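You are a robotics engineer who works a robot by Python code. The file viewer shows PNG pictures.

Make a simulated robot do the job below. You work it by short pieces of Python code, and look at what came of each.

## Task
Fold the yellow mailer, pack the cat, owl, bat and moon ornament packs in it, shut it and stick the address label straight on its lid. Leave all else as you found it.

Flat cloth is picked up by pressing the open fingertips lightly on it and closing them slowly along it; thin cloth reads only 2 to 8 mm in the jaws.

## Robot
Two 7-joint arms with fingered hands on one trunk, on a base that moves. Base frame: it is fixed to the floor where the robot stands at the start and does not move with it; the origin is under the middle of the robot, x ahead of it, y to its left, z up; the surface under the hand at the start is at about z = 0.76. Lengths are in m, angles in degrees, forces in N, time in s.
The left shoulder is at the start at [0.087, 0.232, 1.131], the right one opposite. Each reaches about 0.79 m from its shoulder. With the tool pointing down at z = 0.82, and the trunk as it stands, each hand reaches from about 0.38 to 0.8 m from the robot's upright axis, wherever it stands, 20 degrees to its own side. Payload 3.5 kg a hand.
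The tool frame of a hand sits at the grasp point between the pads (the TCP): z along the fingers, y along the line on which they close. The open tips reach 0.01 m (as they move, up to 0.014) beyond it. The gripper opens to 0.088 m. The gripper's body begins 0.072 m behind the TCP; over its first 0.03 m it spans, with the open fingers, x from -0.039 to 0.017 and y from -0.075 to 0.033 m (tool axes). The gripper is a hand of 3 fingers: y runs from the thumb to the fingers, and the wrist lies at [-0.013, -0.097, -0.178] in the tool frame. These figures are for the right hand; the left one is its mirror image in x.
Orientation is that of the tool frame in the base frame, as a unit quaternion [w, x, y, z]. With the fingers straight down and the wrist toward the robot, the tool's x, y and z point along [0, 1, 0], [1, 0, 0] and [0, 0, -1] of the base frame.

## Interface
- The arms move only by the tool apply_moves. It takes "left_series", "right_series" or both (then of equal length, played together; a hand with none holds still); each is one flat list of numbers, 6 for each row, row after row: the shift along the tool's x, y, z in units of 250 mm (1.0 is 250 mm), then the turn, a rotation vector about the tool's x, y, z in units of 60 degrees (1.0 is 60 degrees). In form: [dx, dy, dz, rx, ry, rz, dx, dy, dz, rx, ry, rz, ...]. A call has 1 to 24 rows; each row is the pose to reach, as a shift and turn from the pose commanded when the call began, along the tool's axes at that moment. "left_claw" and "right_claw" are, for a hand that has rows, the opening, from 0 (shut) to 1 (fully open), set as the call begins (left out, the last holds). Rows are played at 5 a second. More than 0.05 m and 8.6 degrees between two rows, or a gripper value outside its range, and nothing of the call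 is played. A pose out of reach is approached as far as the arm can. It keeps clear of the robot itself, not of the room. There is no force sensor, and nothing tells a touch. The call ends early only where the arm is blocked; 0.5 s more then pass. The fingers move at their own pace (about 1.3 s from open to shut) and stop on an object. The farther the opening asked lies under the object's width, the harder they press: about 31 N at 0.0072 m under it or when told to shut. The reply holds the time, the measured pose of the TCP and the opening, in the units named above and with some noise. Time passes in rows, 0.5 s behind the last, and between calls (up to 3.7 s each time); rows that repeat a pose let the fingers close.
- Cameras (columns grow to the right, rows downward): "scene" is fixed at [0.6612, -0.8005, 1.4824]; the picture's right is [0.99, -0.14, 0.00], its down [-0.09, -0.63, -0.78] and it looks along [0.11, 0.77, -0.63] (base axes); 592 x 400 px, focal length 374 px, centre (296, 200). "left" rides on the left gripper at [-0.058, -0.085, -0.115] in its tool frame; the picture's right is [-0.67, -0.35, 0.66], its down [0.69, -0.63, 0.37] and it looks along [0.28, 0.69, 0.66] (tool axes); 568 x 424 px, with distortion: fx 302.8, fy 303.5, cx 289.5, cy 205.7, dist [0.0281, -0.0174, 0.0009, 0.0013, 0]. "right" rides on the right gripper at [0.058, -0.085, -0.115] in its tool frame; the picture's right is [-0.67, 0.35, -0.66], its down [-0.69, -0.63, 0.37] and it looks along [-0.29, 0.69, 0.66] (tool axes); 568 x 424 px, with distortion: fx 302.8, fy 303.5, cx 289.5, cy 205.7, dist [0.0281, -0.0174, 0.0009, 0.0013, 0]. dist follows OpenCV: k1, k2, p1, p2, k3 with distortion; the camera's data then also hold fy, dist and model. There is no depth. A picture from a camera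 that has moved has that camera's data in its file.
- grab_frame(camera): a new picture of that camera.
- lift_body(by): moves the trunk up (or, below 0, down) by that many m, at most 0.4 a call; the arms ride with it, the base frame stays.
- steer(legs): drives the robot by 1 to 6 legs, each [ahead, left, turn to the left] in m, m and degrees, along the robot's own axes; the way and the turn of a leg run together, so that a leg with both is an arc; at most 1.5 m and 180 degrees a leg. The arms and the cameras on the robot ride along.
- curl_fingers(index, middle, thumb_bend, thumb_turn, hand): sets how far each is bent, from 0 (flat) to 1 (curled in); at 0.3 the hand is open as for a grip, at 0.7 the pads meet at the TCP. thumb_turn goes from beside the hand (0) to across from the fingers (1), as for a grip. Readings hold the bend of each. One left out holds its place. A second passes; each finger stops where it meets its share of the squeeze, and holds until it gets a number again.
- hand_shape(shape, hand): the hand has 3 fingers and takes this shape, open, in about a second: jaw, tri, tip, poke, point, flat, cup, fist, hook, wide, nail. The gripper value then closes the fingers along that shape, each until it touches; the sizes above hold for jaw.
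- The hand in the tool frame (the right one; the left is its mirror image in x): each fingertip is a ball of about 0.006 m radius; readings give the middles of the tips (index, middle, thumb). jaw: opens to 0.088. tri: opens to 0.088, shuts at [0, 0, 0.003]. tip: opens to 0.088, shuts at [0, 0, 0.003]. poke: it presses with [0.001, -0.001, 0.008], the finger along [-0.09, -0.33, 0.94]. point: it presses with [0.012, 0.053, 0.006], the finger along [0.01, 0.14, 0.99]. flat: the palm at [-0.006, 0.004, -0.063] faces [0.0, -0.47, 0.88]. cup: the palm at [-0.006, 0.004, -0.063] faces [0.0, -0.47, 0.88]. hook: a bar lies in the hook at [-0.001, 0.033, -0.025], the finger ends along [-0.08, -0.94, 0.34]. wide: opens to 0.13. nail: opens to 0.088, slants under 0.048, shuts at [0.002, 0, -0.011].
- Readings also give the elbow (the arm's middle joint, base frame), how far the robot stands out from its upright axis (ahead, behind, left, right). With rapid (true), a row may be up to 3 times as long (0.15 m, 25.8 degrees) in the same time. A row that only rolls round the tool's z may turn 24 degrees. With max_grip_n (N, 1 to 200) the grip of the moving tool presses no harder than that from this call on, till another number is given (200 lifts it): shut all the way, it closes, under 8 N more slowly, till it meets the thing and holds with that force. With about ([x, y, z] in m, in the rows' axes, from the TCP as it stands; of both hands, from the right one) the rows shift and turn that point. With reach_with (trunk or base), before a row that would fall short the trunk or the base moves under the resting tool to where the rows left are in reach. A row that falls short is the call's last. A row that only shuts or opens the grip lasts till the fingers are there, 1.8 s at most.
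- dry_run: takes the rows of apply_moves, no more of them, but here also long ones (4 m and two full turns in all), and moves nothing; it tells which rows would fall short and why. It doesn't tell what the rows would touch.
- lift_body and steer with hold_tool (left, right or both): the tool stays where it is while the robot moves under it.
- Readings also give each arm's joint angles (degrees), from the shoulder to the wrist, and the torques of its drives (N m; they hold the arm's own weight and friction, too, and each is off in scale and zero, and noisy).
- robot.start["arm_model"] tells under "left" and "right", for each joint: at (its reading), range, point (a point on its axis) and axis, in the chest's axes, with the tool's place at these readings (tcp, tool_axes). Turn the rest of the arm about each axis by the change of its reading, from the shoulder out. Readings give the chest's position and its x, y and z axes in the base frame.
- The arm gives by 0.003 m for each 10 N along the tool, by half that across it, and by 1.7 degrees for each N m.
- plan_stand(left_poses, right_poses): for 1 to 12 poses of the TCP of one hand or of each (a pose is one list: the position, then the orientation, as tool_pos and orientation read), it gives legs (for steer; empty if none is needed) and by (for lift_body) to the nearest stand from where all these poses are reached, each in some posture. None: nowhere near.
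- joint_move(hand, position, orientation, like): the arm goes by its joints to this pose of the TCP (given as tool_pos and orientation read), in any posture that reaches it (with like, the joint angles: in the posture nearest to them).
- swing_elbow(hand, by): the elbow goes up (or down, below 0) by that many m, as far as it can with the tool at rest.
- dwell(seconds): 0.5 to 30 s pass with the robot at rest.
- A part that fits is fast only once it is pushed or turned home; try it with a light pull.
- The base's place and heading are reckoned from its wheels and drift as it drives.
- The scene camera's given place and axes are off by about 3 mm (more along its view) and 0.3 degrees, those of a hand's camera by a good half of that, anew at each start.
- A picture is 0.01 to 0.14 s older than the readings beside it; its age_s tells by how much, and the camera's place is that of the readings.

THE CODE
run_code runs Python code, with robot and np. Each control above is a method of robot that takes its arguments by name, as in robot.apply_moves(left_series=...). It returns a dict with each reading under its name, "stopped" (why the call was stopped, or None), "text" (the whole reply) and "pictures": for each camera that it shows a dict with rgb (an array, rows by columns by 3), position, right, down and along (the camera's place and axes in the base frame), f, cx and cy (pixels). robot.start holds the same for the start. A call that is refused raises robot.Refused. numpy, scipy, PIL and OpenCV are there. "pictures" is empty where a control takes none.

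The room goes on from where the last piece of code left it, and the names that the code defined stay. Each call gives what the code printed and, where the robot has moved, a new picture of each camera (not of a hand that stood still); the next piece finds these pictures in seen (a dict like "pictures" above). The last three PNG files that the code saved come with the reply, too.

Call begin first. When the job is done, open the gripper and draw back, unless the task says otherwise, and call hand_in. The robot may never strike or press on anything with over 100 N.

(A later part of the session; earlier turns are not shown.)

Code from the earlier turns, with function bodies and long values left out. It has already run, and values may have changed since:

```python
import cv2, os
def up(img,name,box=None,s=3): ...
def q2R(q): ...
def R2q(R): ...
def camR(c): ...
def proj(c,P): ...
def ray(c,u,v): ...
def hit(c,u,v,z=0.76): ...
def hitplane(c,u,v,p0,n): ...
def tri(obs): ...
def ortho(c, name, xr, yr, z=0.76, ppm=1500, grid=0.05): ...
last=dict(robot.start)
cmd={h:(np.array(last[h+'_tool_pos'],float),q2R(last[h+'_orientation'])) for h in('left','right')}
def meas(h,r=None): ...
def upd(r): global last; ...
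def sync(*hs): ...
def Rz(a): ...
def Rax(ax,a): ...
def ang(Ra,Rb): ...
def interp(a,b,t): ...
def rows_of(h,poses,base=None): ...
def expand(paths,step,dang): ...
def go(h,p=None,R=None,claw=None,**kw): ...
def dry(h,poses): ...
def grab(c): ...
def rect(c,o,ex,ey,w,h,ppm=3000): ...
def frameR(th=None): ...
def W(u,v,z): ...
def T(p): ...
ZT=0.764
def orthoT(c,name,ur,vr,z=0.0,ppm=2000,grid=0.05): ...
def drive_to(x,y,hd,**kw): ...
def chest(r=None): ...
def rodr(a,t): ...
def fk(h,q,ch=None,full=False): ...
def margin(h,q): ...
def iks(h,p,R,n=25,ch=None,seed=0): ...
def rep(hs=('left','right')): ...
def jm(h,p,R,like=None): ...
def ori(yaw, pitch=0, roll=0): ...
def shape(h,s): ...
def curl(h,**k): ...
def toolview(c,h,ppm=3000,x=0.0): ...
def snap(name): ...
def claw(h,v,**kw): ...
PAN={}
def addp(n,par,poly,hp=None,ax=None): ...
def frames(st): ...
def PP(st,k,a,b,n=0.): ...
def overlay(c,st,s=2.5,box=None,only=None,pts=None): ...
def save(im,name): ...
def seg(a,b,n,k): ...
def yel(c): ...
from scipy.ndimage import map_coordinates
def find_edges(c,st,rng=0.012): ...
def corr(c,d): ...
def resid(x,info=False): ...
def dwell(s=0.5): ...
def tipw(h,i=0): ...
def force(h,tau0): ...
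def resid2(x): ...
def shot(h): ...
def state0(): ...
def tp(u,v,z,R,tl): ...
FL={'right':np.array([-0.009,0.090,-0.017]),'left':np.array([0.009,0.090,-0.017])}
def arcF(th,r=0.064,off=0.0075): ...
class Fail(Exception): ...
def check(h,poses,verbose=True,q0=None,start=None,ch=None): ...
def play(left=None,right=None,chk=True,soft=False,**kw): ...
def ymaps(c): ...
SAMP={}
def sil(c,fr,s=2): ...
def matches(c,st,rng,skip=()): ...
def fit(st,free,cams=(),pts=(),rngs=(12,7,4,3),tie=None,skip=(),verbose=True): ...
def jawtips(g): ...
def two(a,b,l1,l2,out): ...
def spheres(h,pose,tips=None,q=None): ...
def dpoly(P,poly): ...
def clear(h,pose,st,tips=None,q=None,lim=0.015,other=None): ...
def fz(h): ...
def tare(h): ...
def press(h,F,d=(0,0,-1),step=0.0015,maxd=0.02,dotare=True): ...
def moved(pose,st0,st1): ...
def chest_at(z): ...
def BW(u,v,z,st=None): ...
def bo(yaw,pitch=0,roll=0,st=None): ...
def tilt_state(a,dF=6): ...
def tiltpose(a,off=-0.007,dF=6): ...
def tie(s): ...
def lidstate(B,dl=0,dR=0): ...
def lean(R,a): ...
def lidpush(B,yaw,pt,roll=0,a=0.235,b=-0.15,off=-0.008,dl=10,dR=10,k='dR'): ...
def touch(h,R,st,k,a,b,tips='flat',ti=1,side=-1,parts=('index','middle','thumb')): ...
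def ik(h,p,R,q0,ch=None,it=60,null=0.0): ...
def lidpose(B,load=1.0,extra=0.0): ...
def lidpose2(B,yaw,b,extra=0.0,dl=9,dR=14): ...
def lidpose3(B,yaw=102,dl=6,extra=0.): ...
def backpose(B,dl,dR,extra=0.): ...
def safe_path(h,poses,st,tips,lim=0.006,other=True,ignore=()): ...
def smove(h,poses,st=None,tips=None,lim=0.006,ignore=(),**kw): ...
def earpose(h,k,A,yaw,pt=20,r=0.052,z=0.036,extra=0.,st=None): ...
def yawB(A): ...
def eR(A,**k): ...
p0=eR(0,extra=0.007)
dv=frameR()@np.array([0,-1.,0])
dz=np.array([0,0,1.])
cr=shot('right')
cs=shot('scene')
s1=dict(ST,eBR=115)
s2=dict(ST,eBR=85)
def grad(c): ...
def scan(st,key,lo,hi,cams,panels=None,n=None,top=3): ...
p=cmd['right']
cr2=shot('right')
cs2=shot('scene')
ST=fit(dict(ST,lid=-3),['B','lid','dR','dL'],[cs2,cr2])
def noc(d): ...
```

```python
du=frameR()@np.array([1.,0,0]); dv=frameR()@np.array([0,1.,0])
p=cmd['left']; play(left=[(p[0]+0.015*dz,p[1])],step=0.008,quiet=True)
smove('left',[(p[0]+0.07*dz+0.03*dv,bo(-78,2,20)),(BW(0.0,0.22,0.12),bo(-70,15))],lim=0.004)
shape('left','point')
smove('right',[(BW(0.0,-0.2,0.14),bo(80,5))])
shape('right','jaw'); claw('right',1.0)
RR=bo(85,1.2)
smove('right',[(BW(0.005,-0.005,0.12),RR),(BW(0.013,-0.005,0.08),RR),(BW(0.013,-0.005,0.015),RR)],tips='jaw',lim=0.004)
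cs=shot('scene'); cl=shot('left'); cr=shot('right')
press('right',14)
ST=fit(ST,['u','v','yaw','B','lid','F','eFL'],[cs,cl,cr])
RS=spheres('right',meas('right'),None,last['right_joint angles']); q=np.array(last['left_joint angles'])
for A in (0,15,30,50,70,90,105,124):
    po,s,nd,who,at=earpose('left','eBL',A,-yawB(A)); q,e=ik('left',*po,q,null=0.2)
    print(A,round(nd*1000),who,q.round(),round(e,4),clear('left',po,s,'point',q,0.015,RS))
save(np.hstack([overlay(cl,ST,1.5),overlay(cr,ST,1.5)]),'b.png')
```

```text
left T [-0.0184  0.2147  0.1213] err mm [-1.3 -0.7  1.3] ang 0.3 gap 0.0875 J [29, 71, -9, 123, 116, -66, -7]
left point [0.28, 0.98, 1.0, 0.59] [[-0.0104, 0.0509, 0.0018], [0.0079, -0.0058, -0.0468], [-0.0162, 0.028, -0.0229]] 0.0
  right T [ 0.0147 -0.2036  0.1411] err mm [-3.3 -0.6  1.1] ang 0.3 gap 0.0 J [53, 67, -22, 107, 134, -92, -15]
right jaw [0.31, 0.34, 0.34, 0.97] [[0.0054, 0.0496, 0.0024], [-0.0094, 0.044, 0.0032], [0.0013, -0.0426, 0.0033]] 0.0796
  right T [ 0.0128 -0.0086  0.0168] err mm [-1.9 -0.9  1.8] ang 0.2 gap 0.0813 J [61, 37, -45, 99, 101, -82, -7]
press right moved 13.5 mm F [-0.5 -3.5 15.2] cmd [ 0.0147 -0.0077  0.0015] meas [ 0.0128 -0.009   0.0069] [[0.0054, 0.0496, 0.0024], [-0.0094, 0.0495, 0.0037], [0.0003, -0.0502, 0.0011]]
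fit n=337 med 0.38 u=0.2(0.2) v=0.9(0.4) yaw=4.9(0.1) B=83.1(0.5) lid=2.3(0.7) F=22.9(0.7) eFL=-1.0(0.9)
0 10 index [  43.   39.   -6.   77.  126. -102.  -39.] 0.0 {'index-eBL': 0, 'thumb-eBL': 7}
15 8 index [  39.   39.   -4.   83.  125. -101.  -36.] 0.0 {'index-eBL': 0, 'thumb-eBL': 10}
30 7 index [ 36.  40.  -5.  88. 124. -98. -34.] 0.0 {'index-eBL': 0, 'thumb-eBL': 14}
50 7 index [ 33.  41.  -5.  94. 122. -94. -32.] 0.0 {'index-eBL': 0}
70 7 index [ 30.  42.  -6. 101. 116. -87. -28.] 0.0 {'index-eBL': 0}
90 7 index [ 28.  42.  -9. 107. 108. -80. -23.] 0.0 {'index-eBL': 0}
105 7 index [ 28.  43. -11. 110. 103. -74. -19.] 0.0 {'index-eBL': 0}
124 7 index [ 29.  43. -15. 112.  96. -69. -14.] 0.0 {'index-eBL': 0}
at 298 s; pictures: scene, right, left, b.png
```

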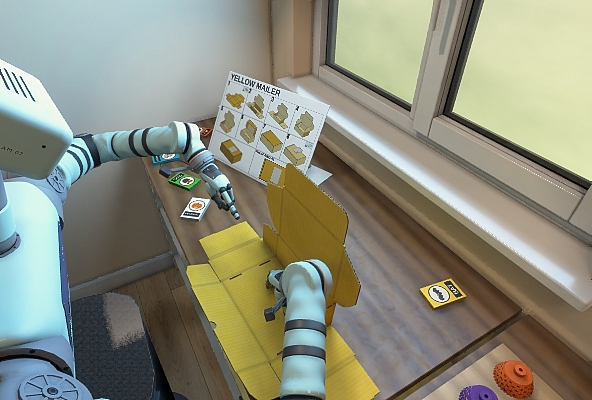

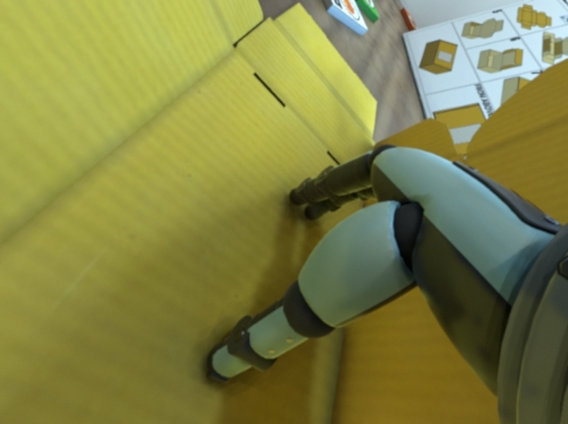

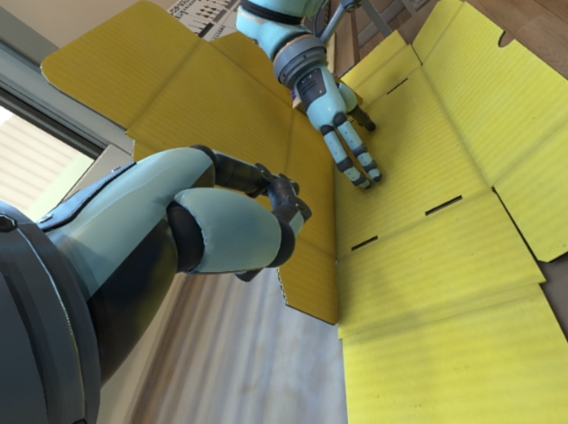

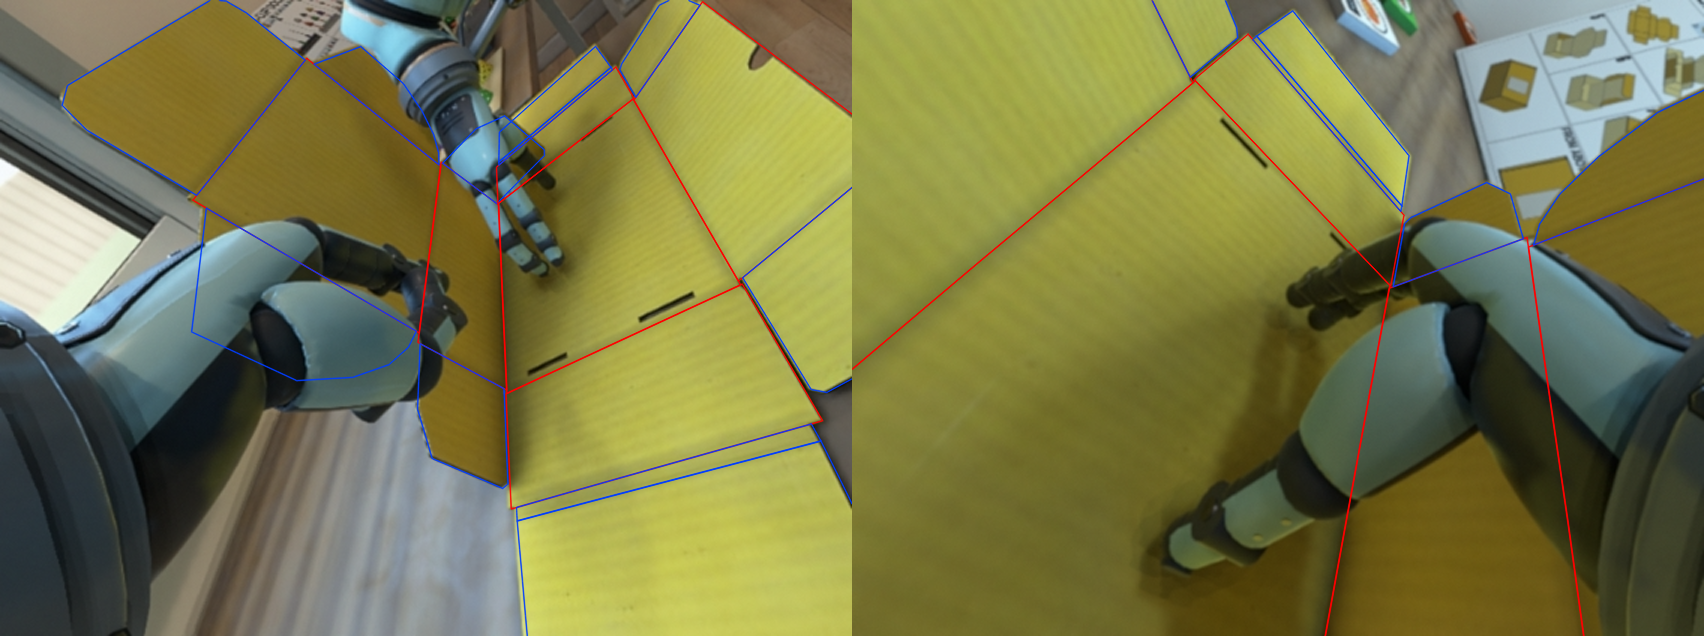

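```python
def eL(A,**k): return earpose('left','eBL',A,-yawB(A),**k)[0]
p0=eL(0,extra=0.007)
smove('left',[(p0[0]+0.06*dv+0.06*dz-0.03*du,bo(-82,18)),(p0[0]+0.05*dv+0.02*dz,p0[1]),p0],tips='point',lim=0.003,step=0.02)
play(left=[eL(A) for A in list(range(0,121,5))+[124]],step=0.008); dwell(1)
play(left=[eL(A) for A in (115,105,95,85,73)],step=0.008)
p=cmd['left']; play(left=[(p[0]+0.05*dv+0.05*dz-0.01*du,p[1])])
cl=shot('left'); cr=shot('right'); cs=shot('scene'); ST['eBL']=scan(ST,'eBL',65,115,[cs,cl,cr])
save(np.hstack([overlay(cl,ST,1.5),overlay(cr,ST,1.5)]),'b.png')
```

```text
left T [0.0866 0.2265 0.0148] err mm [-1.4 -0.7 -0.2] ang 0.3 gap 0.0 J [46, 48, -20, 77, 133, -89, -46]
  left T [0.0159 0.1452 0.0237] err mm [ 0.  -0.9  1.1] ang 0.4 gap 0.0 J [31, 49, -21, 113, 96, -61, -14]
  left T [0.0193 0.1915 0.0224] err mm [-0.9 -0.5 -0.3] ang 0.3 gap 0.0 J [32, 53, -17, 104, 118, -71, -32]
  left T [0.0093 0.2394 0.0731] err mm [-0.9 -2.6  0.4] ang 0.4 gap 0.0 J [29, 62, -10, 106, 129, -75, -32]
scan eBL [(92.0, 21.6), (109.0, 9.5), (114.5, 9.1)]
at 314 s; pictures: scene, right, left, b.png
```

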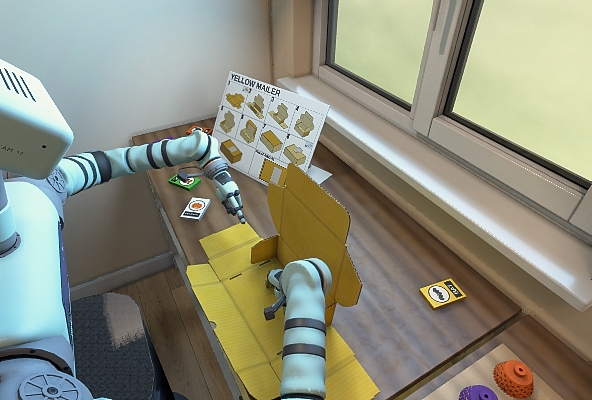

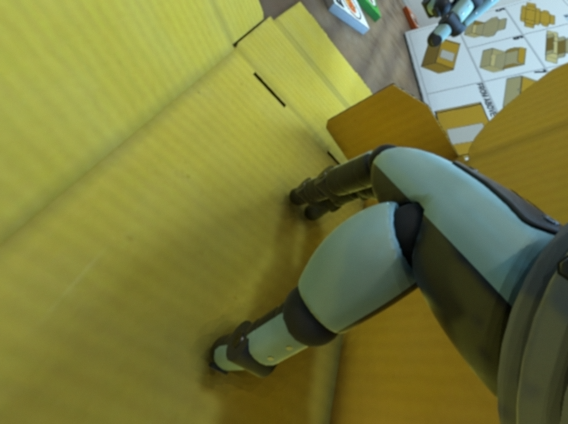

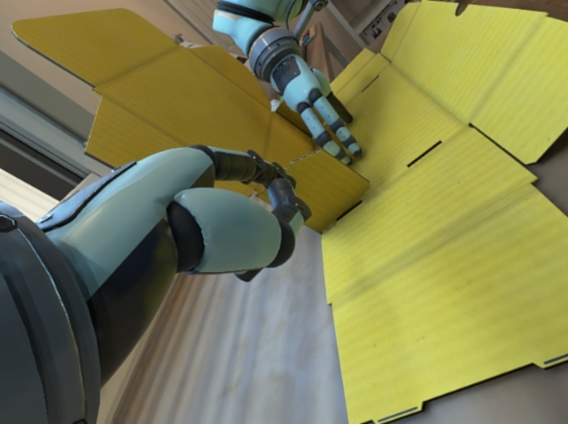

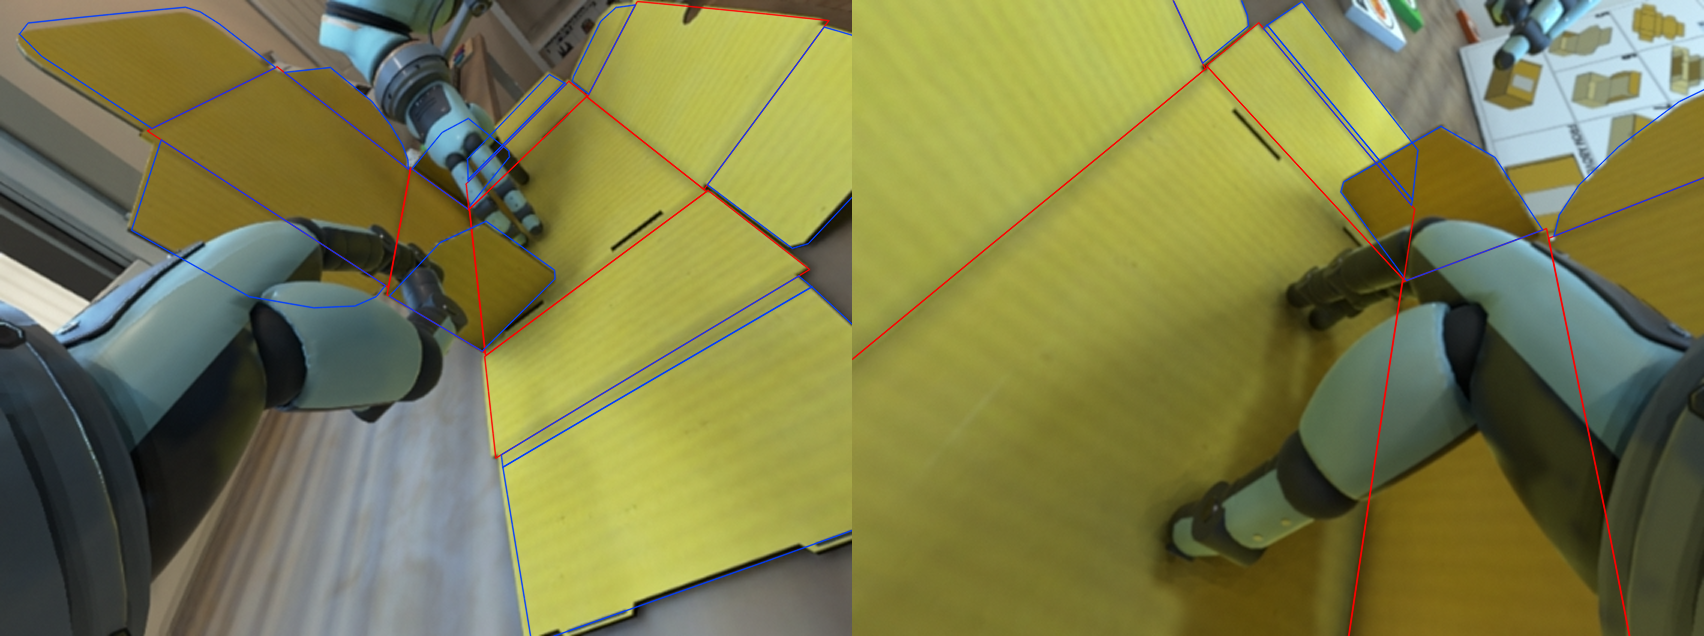

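```python
p=cmd['right']; play(right=[(p[0]+0.02*dz,p[1])],step=0.008,quiet=True)
smove('left',[(BW(-0.03,0.24,0.12),bo(-65,20))],tips='point')
shape('left','flat')
r=upd(robot.lift_body(by=0.07,hold_tool='both')); print(r['stopped'],r['chest position']); rep(); sync()
play(right=[(BW(0.002,-0.003,0.015),RR)],rc=1.0,step=0.01)
press('right',19)
RS=spheres('right',meas('right'),None,last['right_joint angles'])
def fpose(A,extra=0.):
    s=dict(ST,F=A); R=bo(np.interp(A,[20,70,124],[-55,-50,-45]),np.interp(A,[20,70,124],[25,20,10]))
    po,nd,who,at=touch('left',R,s,'F',-0.134,0.03); n=frames(s)['F'][0][:,2]
    return (po[0]-n*extra,R),s,nd,who,at
q=np.array([2,45,-27,126,65,-71,7.])
for A in (23,35,50,70,90,110,124):
    po,s,nd,who,at=fpose(A); q,e=ik('left',*po,q,null=0.2)
    print(A,T(po[0]+po[1]@FL['left']).round(3),round(nd*1000),who,q.round(),round(e,4),clear('left',po,s,'flat',q,0.012,RS))
print(noc(clear('right',meas('right'),dict(ST,F=124),None,last['right_joint angles'],0.02)))
```

```text
left T [-0.0508  0.2363  0.1215] err mm [-0.5 -1.2  1.5] ang 0.5 gap 0.0 J [10, 72, 6, 130, 114, -58, -10]
left flat [0.0, 0.07, 0.34, 0.16] [[-0.0091, 0.0788, -0.0199], [0.0094, 0.0816, -0.0089], [-0.0358, 0.0473, -0.039]] 0.0
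None [0.2567, -0.4363, 1.1439]
  left T [-0.0505  0.2363  0.1194] err mm [-0.2 -1.2 -0.6] ang 0.3 gap 0.0806 J [10, 61, -8, 120, 107, -58, -21]
  right T [ 0.0123 -0.0069  0.0227] err mm [-2.4  0.7  1.2] ang 0.2 gap 0.0819 J [52, 28, -46, 84, 97, -77, -22]
  right T [ 0.0029 -0.0043  0.0156] err mm [ 0.4 -2.4  0.6] ang 0.3 gap 0.0819 J [51, 28, -47, 85, 95, -76, -21]
press right moved 16.5 mm F [-4.3 -7.5 23.8] cmd [ 0.0025 -0.0019 -0.0015] meas [ 0.0031 -0.0029  0.0063] [[0.0054, 0.0496, 0.0024], [-0.0097, 0.0501, 0.0029], [0.001, -0.0485, 0.0012]]
23 [-0.135  0.019  0.014] 8 middle [-12.  31. -36. 123.  36. -32. -10.] 0.0 {'middle-F': 0, 'index-F': 7, 'middle-table': 10}
35 [-0.129  0.02   0.027] 7 middle [-11.  32. -36. 127.  32. -37.  -2.] 0.0 {'middle-F': 0, 'index-F': 10}
50 [-0.121  0.021  0.039] 7 middle [ -9.  32. -37. 130.  29. -43.   7.] 0.0 {'middle-F': 0}
70 [-0.104  0.022  0.051] 7 middle [ -5.  32. -37. 132.  28. -51.  16.] 0.0 {'middle-F': 0}
90 [-0.085  0.024  0.057] 7 middle [  1.  32. -38. 133.  30. -61.  25.] 0.0 {'middle-F': 0}
110 [-0.065  0.025  0.056] 7 middle [  7.  32. -38. 132.  33. -70.  32.] 0.0 {'middle-F': 0}
124 [-0.052  0.027  0.051] 7 middle [ 11.  33. -40. 131.  35. -74.  38.] 0.0 {'middle-F': 0}
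{'thumb-F': 11}
at 328 s; pictures: scene, right, left
```

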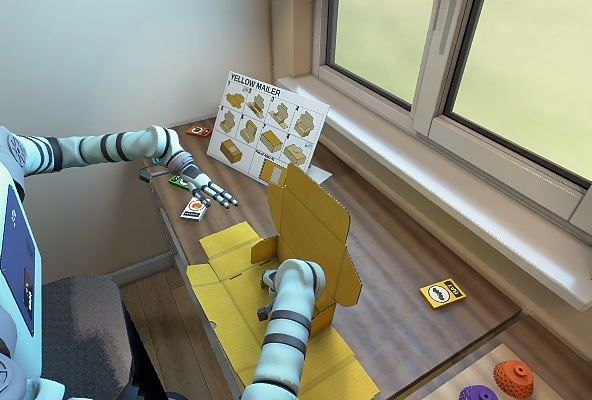

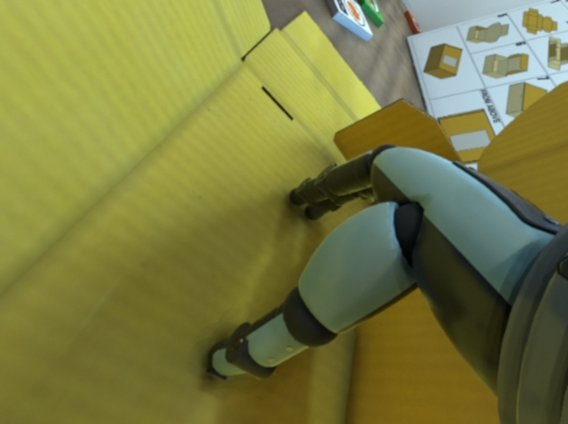

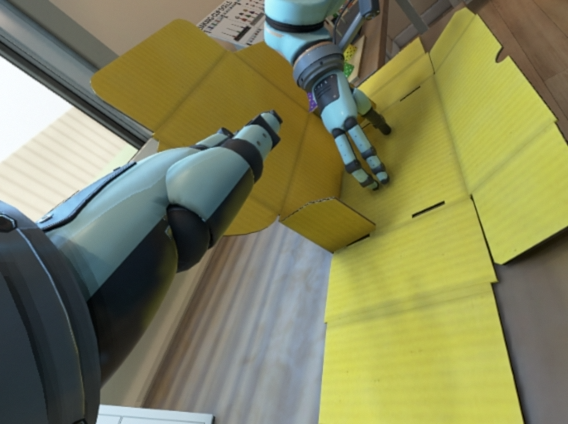

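```python
p0=fpose(22,0.004)[0]
ap=[(p0[0]-0.035*du+0.10*dv+0.08*dz,p0[1]),(p0[0]-0.032*du+0.02*dv+0.004*dz,p0[1]),p0]
t=dry('left',ap+[fpose(A)[0] for A in (35,50,70,90,120)]); print(t[:700])
if 'short' in t or 'out of reach' in t: raise Fail('dry')
smove('left',ap,tips='flat',lim=0.002,step=0.02)
play(left=[fpose(A)[0] for A in list(range(25,121,5))],step=0.008); dwell(1)
cl=shot('left'); cr=shot('right'); cs=shot('scene'); s1=fit(dict(ST,F=120),['F'],[cs,cl,cr]); print(fz('right').round(1))
play(left=[fpose(A)[0] for A in (110,100,90,80,70)],step=0.008)
p=cmd['left']; play(left=[(p[0]+0.07*dv+0.06*dz-0.01*du,p[1])])
cl2=shot('left'); cr2=shot('right'); cs2=shot('scene'); s2=fit(dict(ST,F=85),['F','eFL','eFR'],[cs2,cl2,cr2]); scan(ST,'F',70,105,[cs2,cl2,cr2])
save(np.hstack([overlay(cs,s1,2.4,(150,130,450,400)),overlay(cs2,s2,2.4,(150,130,450,400))]),'a.png');save(np.hstack([overlay(cl2,s2,1.5),overlay(cr2,s2,1.5)]),'b.png')
```

```text
every row is in reach
left fingertips at the last pose, as now bent (base frame): [[0.609, -0.298, 0.82], [0.625, -0.284, 0.817], [0.567, -0.308, 0.832]]
  left T [-0.192   0.0691 -0.0421] err mm [-0.6 -1.3  2.2] ang 0.1 gap 0.0806 J [-20, 18, -27, 123, 52, -42, -33]
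  left T [-0.1272  0.0739  0.0218] err mm [-1.3 -0.8  2.5] ang 0.7 gap 0.0806 J [-2, 13, -26, 132, 39, -81, 13]
fit n=251 med 0.79 F=116.1(0.3)
[-1.3 -2.2 20.5]
  left T [-0.167   0.0711  0.0056] err mm [-0.6 -0.3  1.2] ang 0.5 gap 0.0806 J [-12, 21, -30, 132, 36, -56, 0]
check left min margin 1 at [-14.  37. -18. 143.  51. -59.   6.] max err 0.0140 end [-14.  37. -18. 143.  51. -59.   6.]
Traceback (most recent call last):
  File "code58", line 10, in <module>
    p=cmd['left']; play(left=[(p[0]+0.07*dv+0.06*dz-0.01*du,p[1])])
                   ~~~~^^^^^^^^^^^^^^^^^^^^^^^^^^^^^^^^^^^^^^^^^^^^
  File "code24", line 20, in play
    if not ok: check(h,[(np.asarray(p,float),R) for p,R in v]); raise Fail('pre-check '+h)
                                                                ^^^^^^^^^^^^^^^^^^^^^^^^^^
Fail: pre-check left
at 345 s; pictures: scene, left
```

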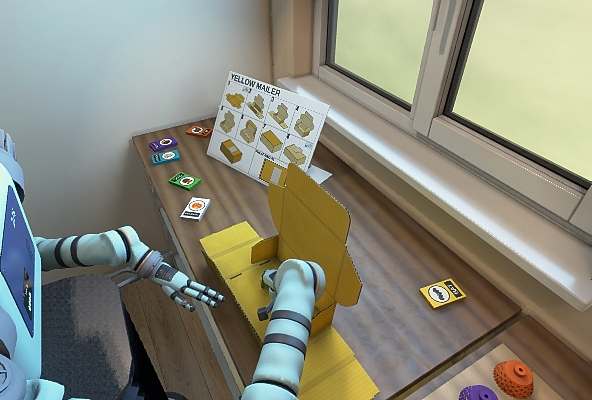

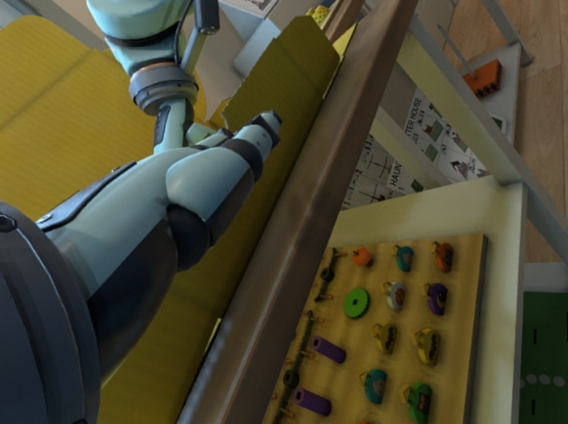

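```python
play(left=[fpose(62,0.008)[0]],step=0.01)
cl2=shot('left'); cr2=shot('right'); cs2=shot('scene'); s2=fit(dict(ST,F=80),['F','eFL','eFR'],[cs2,cl2,cr2]); scan(ST,'F',65,105,[cs2,cl2,cr2],['F','eFL','eFR'])
save(np.hstack([overlay(cs,s1,2.4,(150,130,450,400)),overlay(cs2,s2,2.4,(150,130,450,400))]),'a.png');save(np.hstack([overlay(cl2,s2,1.5),overlay(cr2,s2,1.5)]),'b.png')
```

```text
left T [-0.1811  0.0697 -0.0038] err mm [-1.8 -0.9  0.9] ang 0.3 gap 0.0806 J [-15, 22, -31, 132, 35, -51, -3]
fit n=254 med 0.77 F=75.5(0.6) eFL=-3.8(0.6) eFR=1.0(1.1)
scan F [(81.5, 46.0), (97.5, 24.7), (66.0, 19.2)]
at 348 s; pictures: scene, left, a.png, b.png
```

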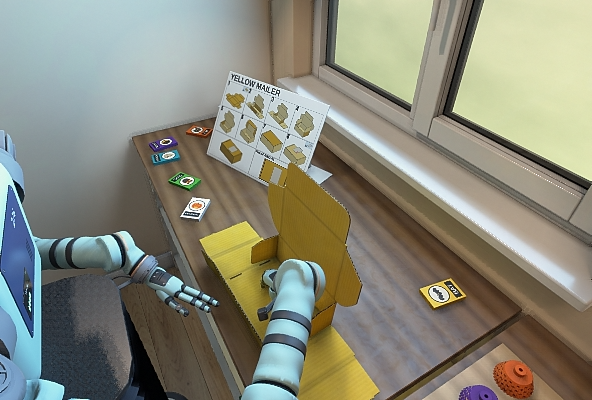

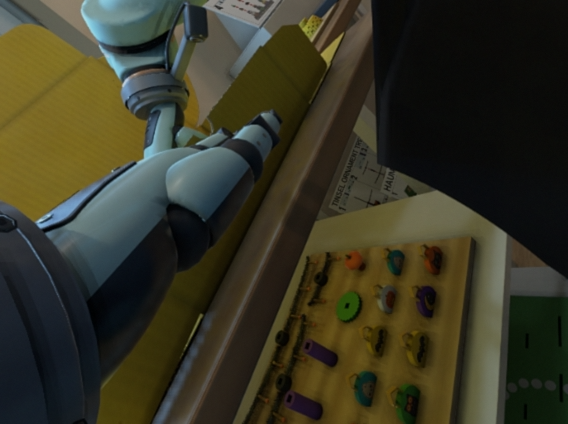

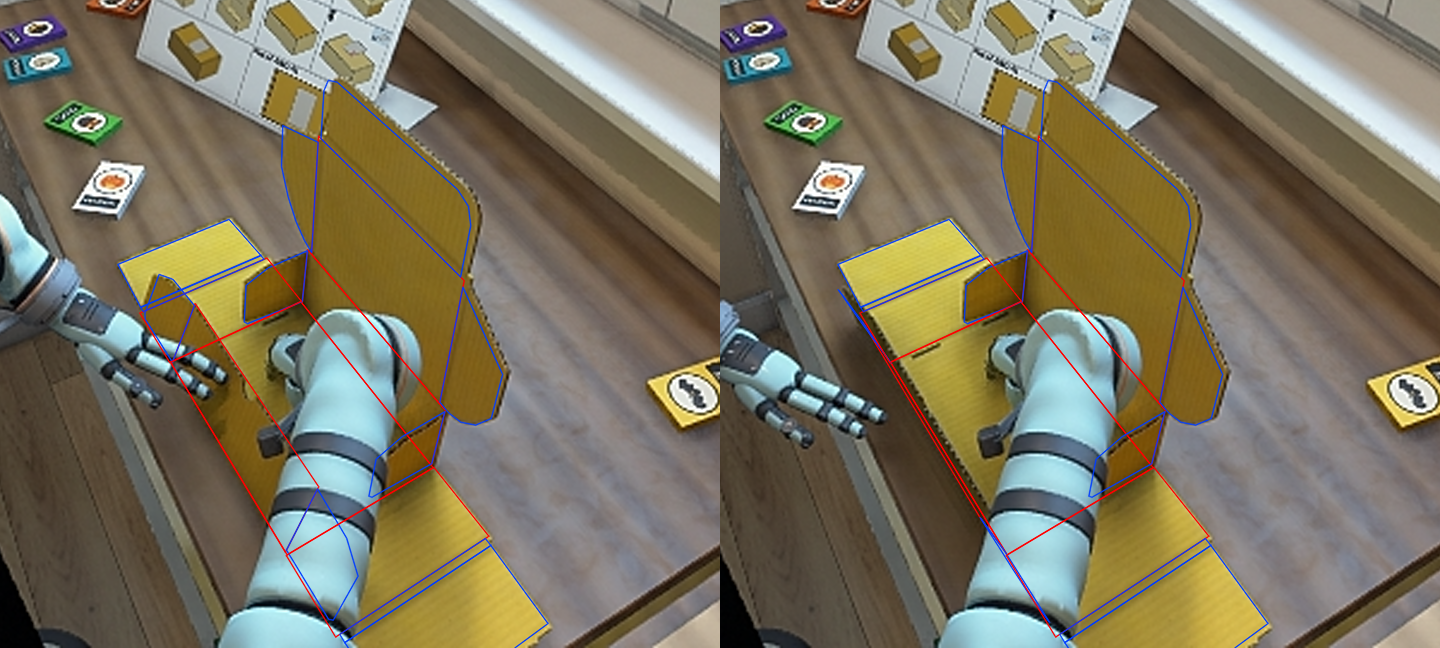

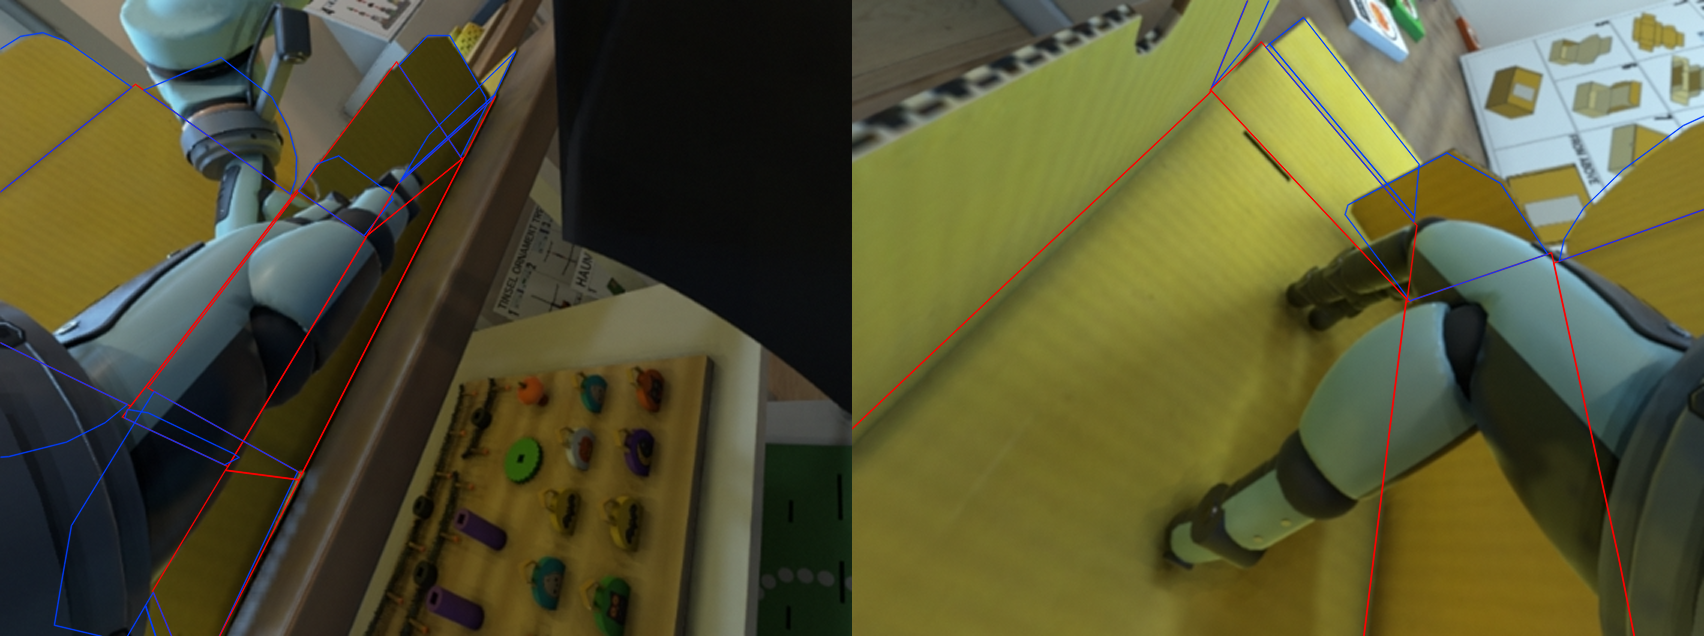

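```python
play(left=[fpose(A)[0] for A in (75,85,95,105,112,119,126)],step=0.008); dwell(0.5)
cl=shot('left'); cr=shot('right'); cs=shot('scene'); scan(ST,'F',110,130,[cs,cl,cr],['F','eFL','eFR'])
play(left=[fpose(A)[0] for A in (118,110,100,90,80,70)],step=0.008)
cl2=shot('left'); cr2=shot('right'); cs2=shot('scene'); ST['F']=scan(ST,'F',70,105,[cs2,cl2,cr2],['F','eFL','eFR'])
save(np.hstack([overlay(cr2,ST,1.5),overlay(cs2,ST,2.355,(150,130,450,400))[:636]]),'a.png')
```

```text
left T [-0.1231  0.0748  0.0194] err mm [-2.  -0.2  1.7] ang 0.6 gap 0.0806 J [-1, 13, -26, 130, 39, -82, 15]
scan F [(121.5, 39.2)]
  left T [-0.1669  0.072   0.0052] err mm [-0.5  0.6  0.8] ang 0.4 gap 0.0806 J [-12, 21, -30, 132, 36, -56, -1]
scan F [(88.5, 37.7), (81.5, 26.2), (70.0, 13.9)]
at 358 s; pictures: scene, left, a.png
```

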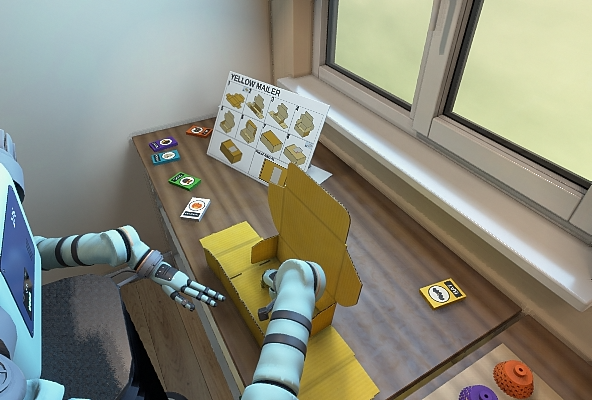

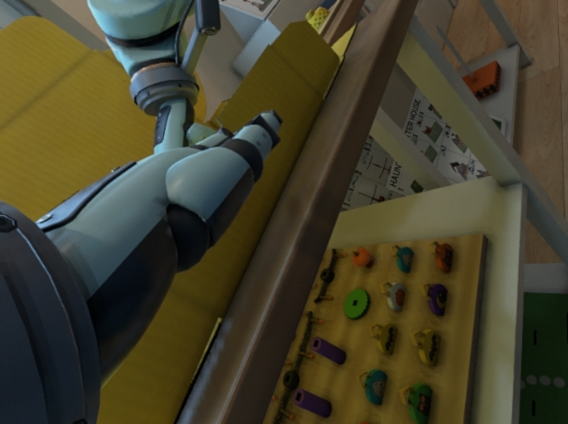

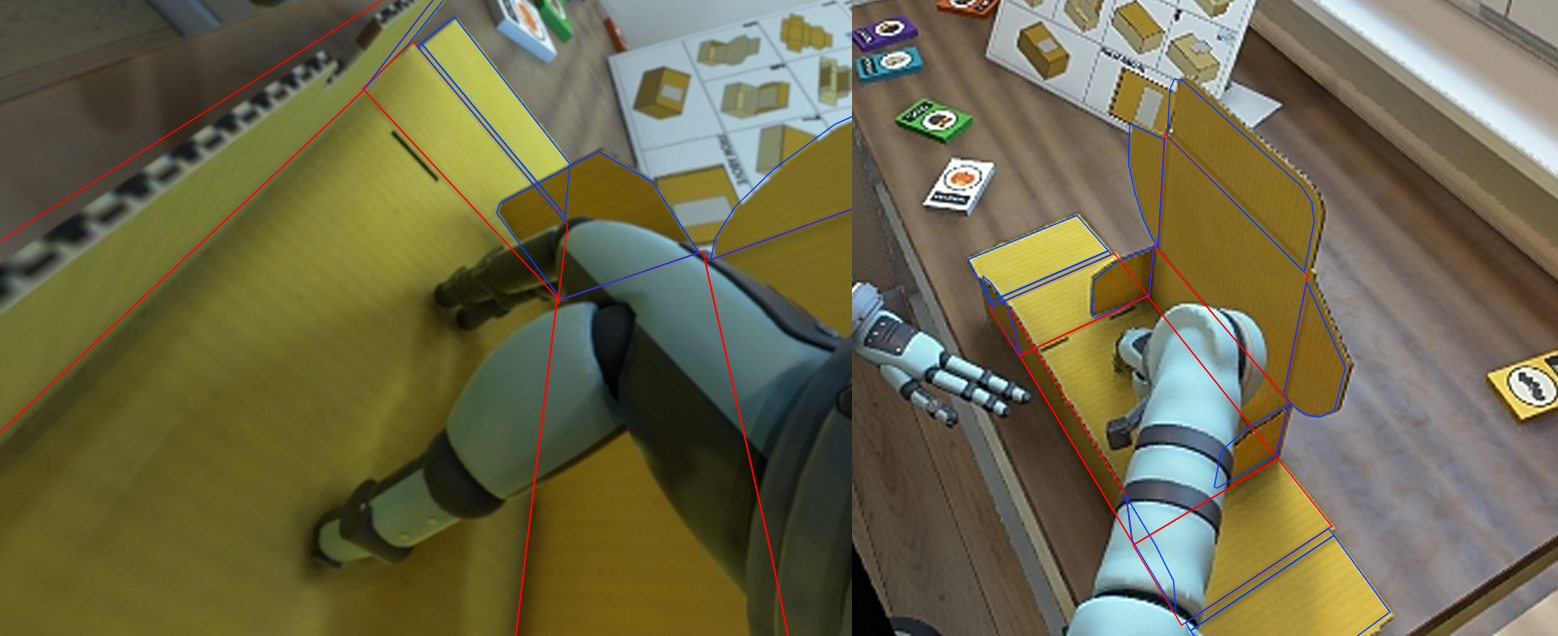

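```python
for c in (cs2,cl2,cr2): scan(ST,'F',75,102,[c],['F'])
s_=fit(ST,['F'],pts=[(cr2,'F',(-.1535,-0.012),(337/1.5,62/1.5))])
s_=fit(dict(ST,F=91),['u','v','yaw','F','B','lid'],[cs2,cl2,cr2],rngs=(5,3,3))
save(np.hstack([overlay(cr2,s_,1.5),overlay(cl2,s_,1.5)]),'a.png')
```

```text
scan F [(89.0, 19.7), (81.5, 9.3)]
scan F [(101.5, 3.2), (84.5, 3.2), (79.0, 3.2)]
scan F [(97.0, 4.5), (82.0, 0.9), (86.5, 0.7)]
fit n=2 med 6.20 F=92.0(0.3)
fit n=244 med 0.54 u=0.1(0.3) v=-0.2(0.4) yaw=4.7(0.1) F=92.0(0.3) B=82.7(0.6) lid=1.3(0.8)
at 358 s; pictures: a.png
```

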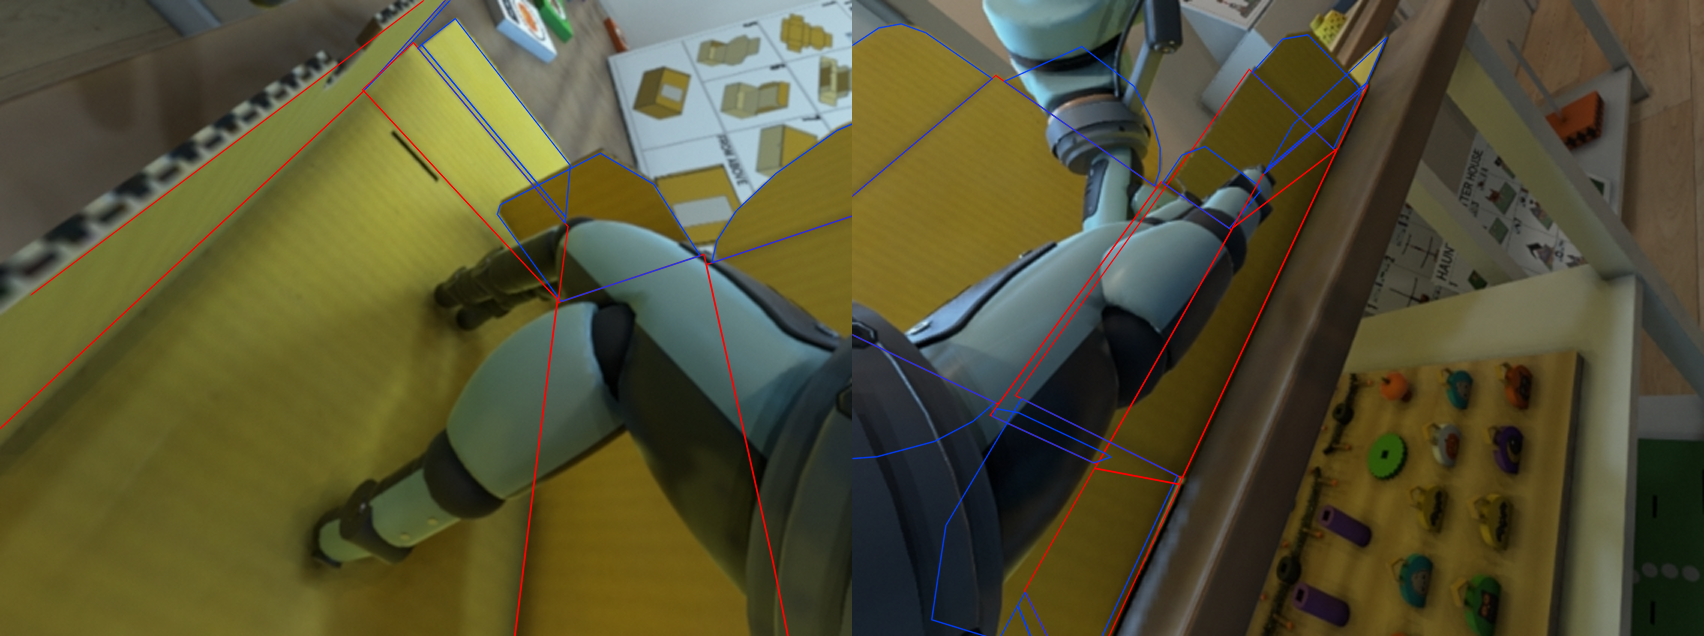

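```python
ST.update(u=0.0002,v=0.0,yaw=4.8,F=90.5,B=83,lid=1.3,eFL=-3,eFR=0)
p=cmd['left']
smove('left',[(p[0]+0.04*dv+0.02*dz-0.005*du,bo(-58,20)),tp(-0.125,0.17,0.06,bo(-65,20),FL['left'])],tips='flat',lim=0.005,step=0.02)
shape('left','point'); dwell(0.5)
RS=spheres('right',meas('right'),None,last['right_joint angles']); q=np.array(last['left_joint angles'])
def yawF(A): return np.interp(A,[0,60,124],[50,60,70])
for A in (-3,15,30,50,70,90,105,124):
    po,s,nd,who,at=earpose('left','eFL',A,-yawF(A)); q,e=ik('left',*po,q,null=0.2)
    print(A,round(nd*1000),who,q.round(),round(e,4),clear('left',po,s,'point',q,0.015,RS))
print(noc(clear('right',meas('right'),dict(ST,eFL=124),None,last['right_joint angles'],0.02)))
```

```text
left T [-0.1738  0.2325  0.0152] err mm [-1.8 -1.4  2. ] ang 0.2 gap 0.0806 J [-14, 64, -17, 126, 100, -33, -47]
left point [0.28, 0.98, 0.98, 0.58] [[-0.0119, 0.054, -0.001], [0.0081, -0.0053, -0.0463], [-0.0152, 0.0277, -0.0232]] 0.0
-3 7 index [ -6.  54. -21. 127.  60. -35.  -4.] 0.0 {'index-eFL': 0}
15 7 index [  0.  59. -26. 124.  65. -30.  -6.] 0.0 {'index-eFL': 0}
30 7 index [  7.  63. -32. 120.  69. -26.  -9.] 0.0 {'index-eFL': 0}
50 7 index [ 16.  66. -40. 116.  77. -23. -16.] 0.0 {'index-eFL': 0}
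70 7 index [ 23.  65. -45. 113.  85. -23. -22.] 0.0 {'index-eFL': 0}
90 7 index [ 26.  62. -46. 110.  90. -26. -27.] 0.0 {'index-eFL': 0}
105 7 index [ 27.  59. -45. 109.  92. -30. -28.] 0.0 {'index-eFL': 0}
124 7 index [ 28.  56. -44. 108.  93. -34. -30.] 0.0 {'index-eFL': 0}
{}
at 365 s; pictures: scene, left
```

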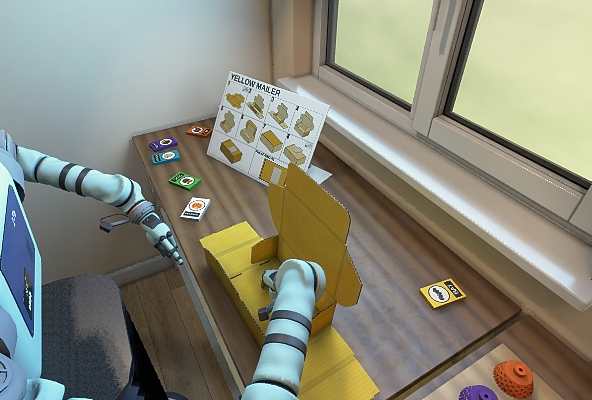

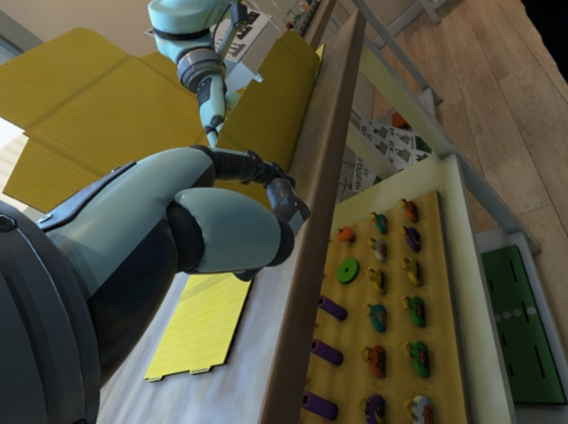

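```python
def eFLp(A,**k): return earpose('left','eFL',A,-yawF(A),pt=10,z=0.028,**k)[0]
p0=eFLp(-3,extra=0.008)
smove('left',[p0],tips='point',lim=0.003,step=0.02)
play(left=[eFLp(A) for A in list(range(0,121,5))+[122]],step=0.008); dwell(1)
play(left=[eFLp(A) for A in (115,105,95,85,73)],step=0.008)
p=cmd['left']; play(left=[(p[0]+0.05*dv+0.06*dz+0.02*du,bo(-75,5))])
cl=shot('left'); cr=shot('right'); cs=shot('scene'); ST['eFL']=scan(ST,'eFL',65,115,[cs,cl,cr]); scan(ST,'F',80,100,[cs],['F'])
save(np.hstack([overlay(cl,ST,1.5),overlay(cr,ST,1.5)]),'b.png')
```

```text
left T [-0.1351  0.2031  0.0193] err mm [ 0.7 -0.8  1.2] ang 0.2 gap 0.081 J [-4, 52, -20, 133, 59, -54, 10]
  left T [-0.0474  0.1429  0.0191] err mm [-0.9 -0.8  1.5] ang 0.2 gap 0.0805 J [25, 49, -34, 112, 83, -58, -10]
  left T [-0.0585  0.1836  0.0194] err mm [-1.4 -1.6  1.8] ang 0.1 gap 0.0805 J [18, 53, -29, 116, 78, -54, -6]
  left T [-0.0401  0.2348  0.0812] err mm [-3.  -0.3  3.6] ang 0.2 gap 0.0805 J [28, 65, -28, 112, 108, -66, -20]
scan eFL [(85.5, 23.6)]
scan F [(85.5, 20.6)]
at 379 s; pictures: scene, left, b.png
```

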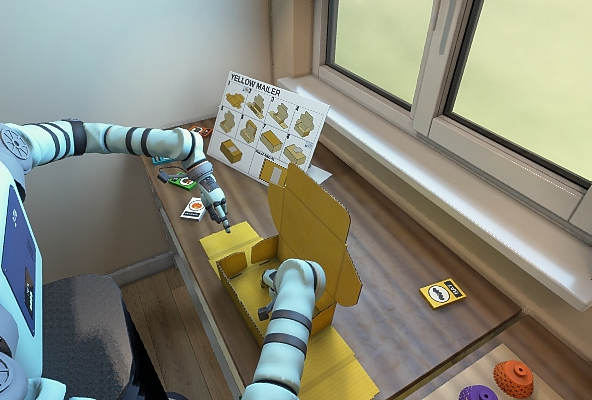

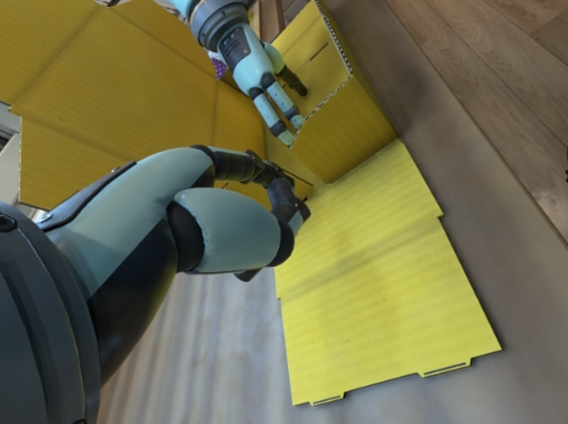

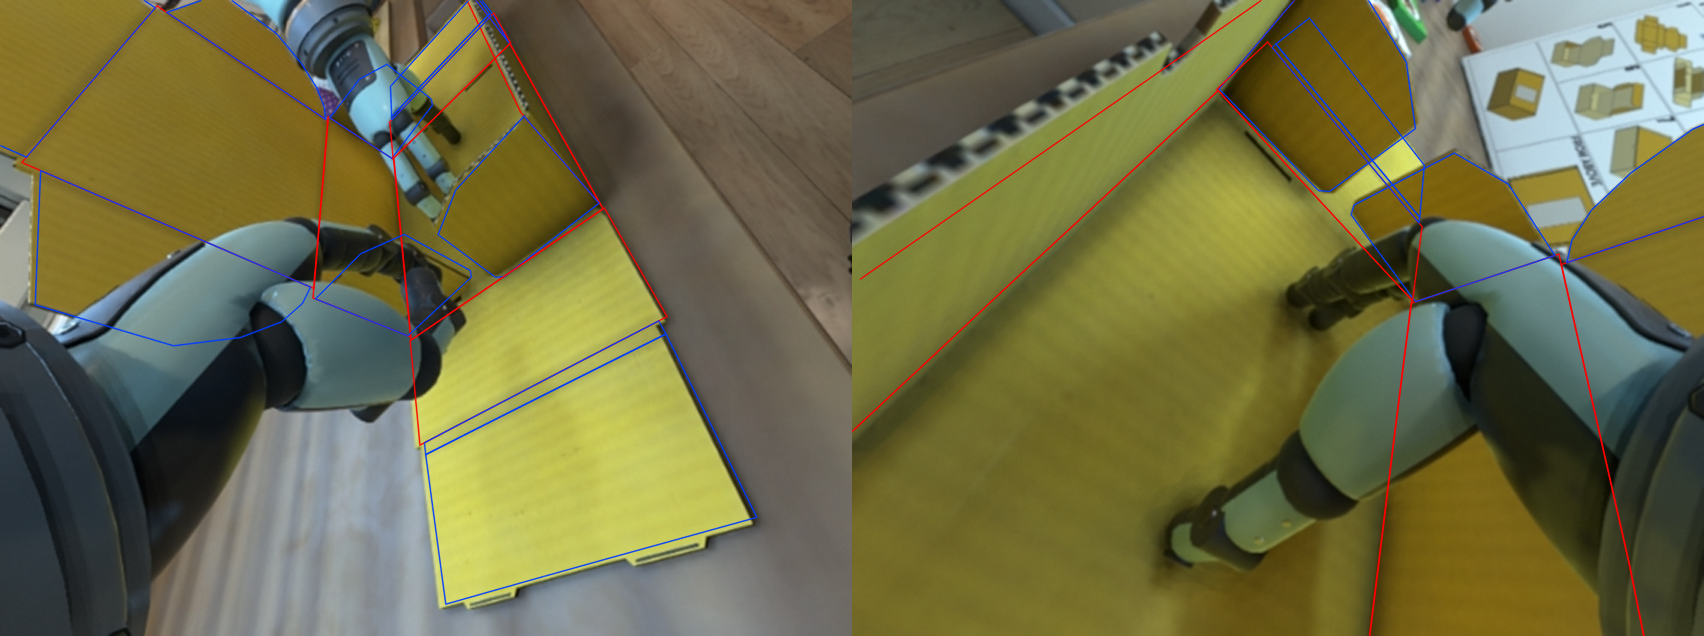

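```python
ST['F']=87.5
def lift_off(h,hgt=0.12):
    p=cmd[h]; play(**{h:[(p[0]+0.018*dz,p[1])]},step=0.008,quiet=True); p=cmd[h]
    smove(h,[(np.r_[p[0][:2],ZT+hgt],p[1])],lim=0.002,quiet=True)
def hold(h,u=0.002,v=0.0,F=15,yaw=85):
    sg=1 if h=='right' else -1; R=bo(sg*yaw,1.2)
    smove(h,[(BW(u-0.005,v,0.11),R),(BW(u,v,0.08),R),(BW(u,v,0.014),R)],tips='jaw',lim=0.003,quiet=True,**{h[0]+'c':1.0}); press(h,F,step=0.002)
lift_off('right')
smove('right',[(BW(-0.04,-0.22,0.12),bo(70,10))],quiet=True)
shape('right','point'); shape('left','jaw')
smove('left',[(BW(-0.01,0.2,0.125),bo(-82,2))],tips='jaw',quiet=True)
hold('left')
def eFRp(A,**k): return earpose('right','eFR',A,yawF(A),pt=10,z=0.028,**k)[0]
cl=shot('left'); cr=shot('right'); cs=shot('scene'); ST=fit(ST,['u','v','yaw','B','lid'],[cs,cl,cr],rngs=(5,3,3))
LS=spheres('left',meas('left'),None,last['left_joint angles']); q=np.array(last['right_joint angles'])
for A in (0,30,70,105,124):
    po=eFRp(A); q,e=ik('right',*po,q,null=0.2); print(A,q.round(),round(e,4),clear('right',po,dict(ST,eFR=A),'point',q,0.015,LS))
save(np.hstack([overlay(cl,ST,1.5),overlay(cr,ST,1.5)]),'b.png')
```

```text
right point [0.25, 0.98, 1.0, 0.65] [[0.0118, 0.0566, -0.0024], [-0.0075, -0.0059, -0.0448], [0.0144, 0.028, -0.0235]] 0.0
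left jaw [0.3, 0.37, 0.33, 0.96] [[-0.0049, 0.0497, 0.0022], [0.0088, 0.0412, 0.0039], [-0.0026, -0.044, 0.0029]] 0.0802
press left moved 16.0 mm F [-1.8  3.3 15.9] cmd [ 0.0022  0.0002 -0.002 ] meas [0.0019 0.0002 0.0076] [[-0.0049, 0.0497, 0.0022], [0.0091, 0.0505, 0.003], [-0.0003, -0.0503, 0.0006]]
fit n=232 med 0.45 u=0.7(0.2) v=-1.3(0.5) yaw=4.8(0.1) B=84.2(0.5) lid=-0.8(0.7)
0 [  5.  60. -21. 119.  84. -50. -13.] 0.0 {'index-eFR': 0, 'middle-eFR': 15}
30 [ 14.  59. -24. 112.  94. -53. -21.] 0.0 {'index-eFR': 0}
70 [ 23.  53. -27. 104.  99. -61. -26.] 0.0 {'index-eFR': 0}
105 [ 27.  48. -28. 101. 100. -67. -27.] 0.0 {'index-eFR': 0}
124 [ 28.  45. -28. 101. 100. -69. -28.] 0.0 {'index-eFR': 0}
at 398 s; pictures: scene, right, left, b.png
```

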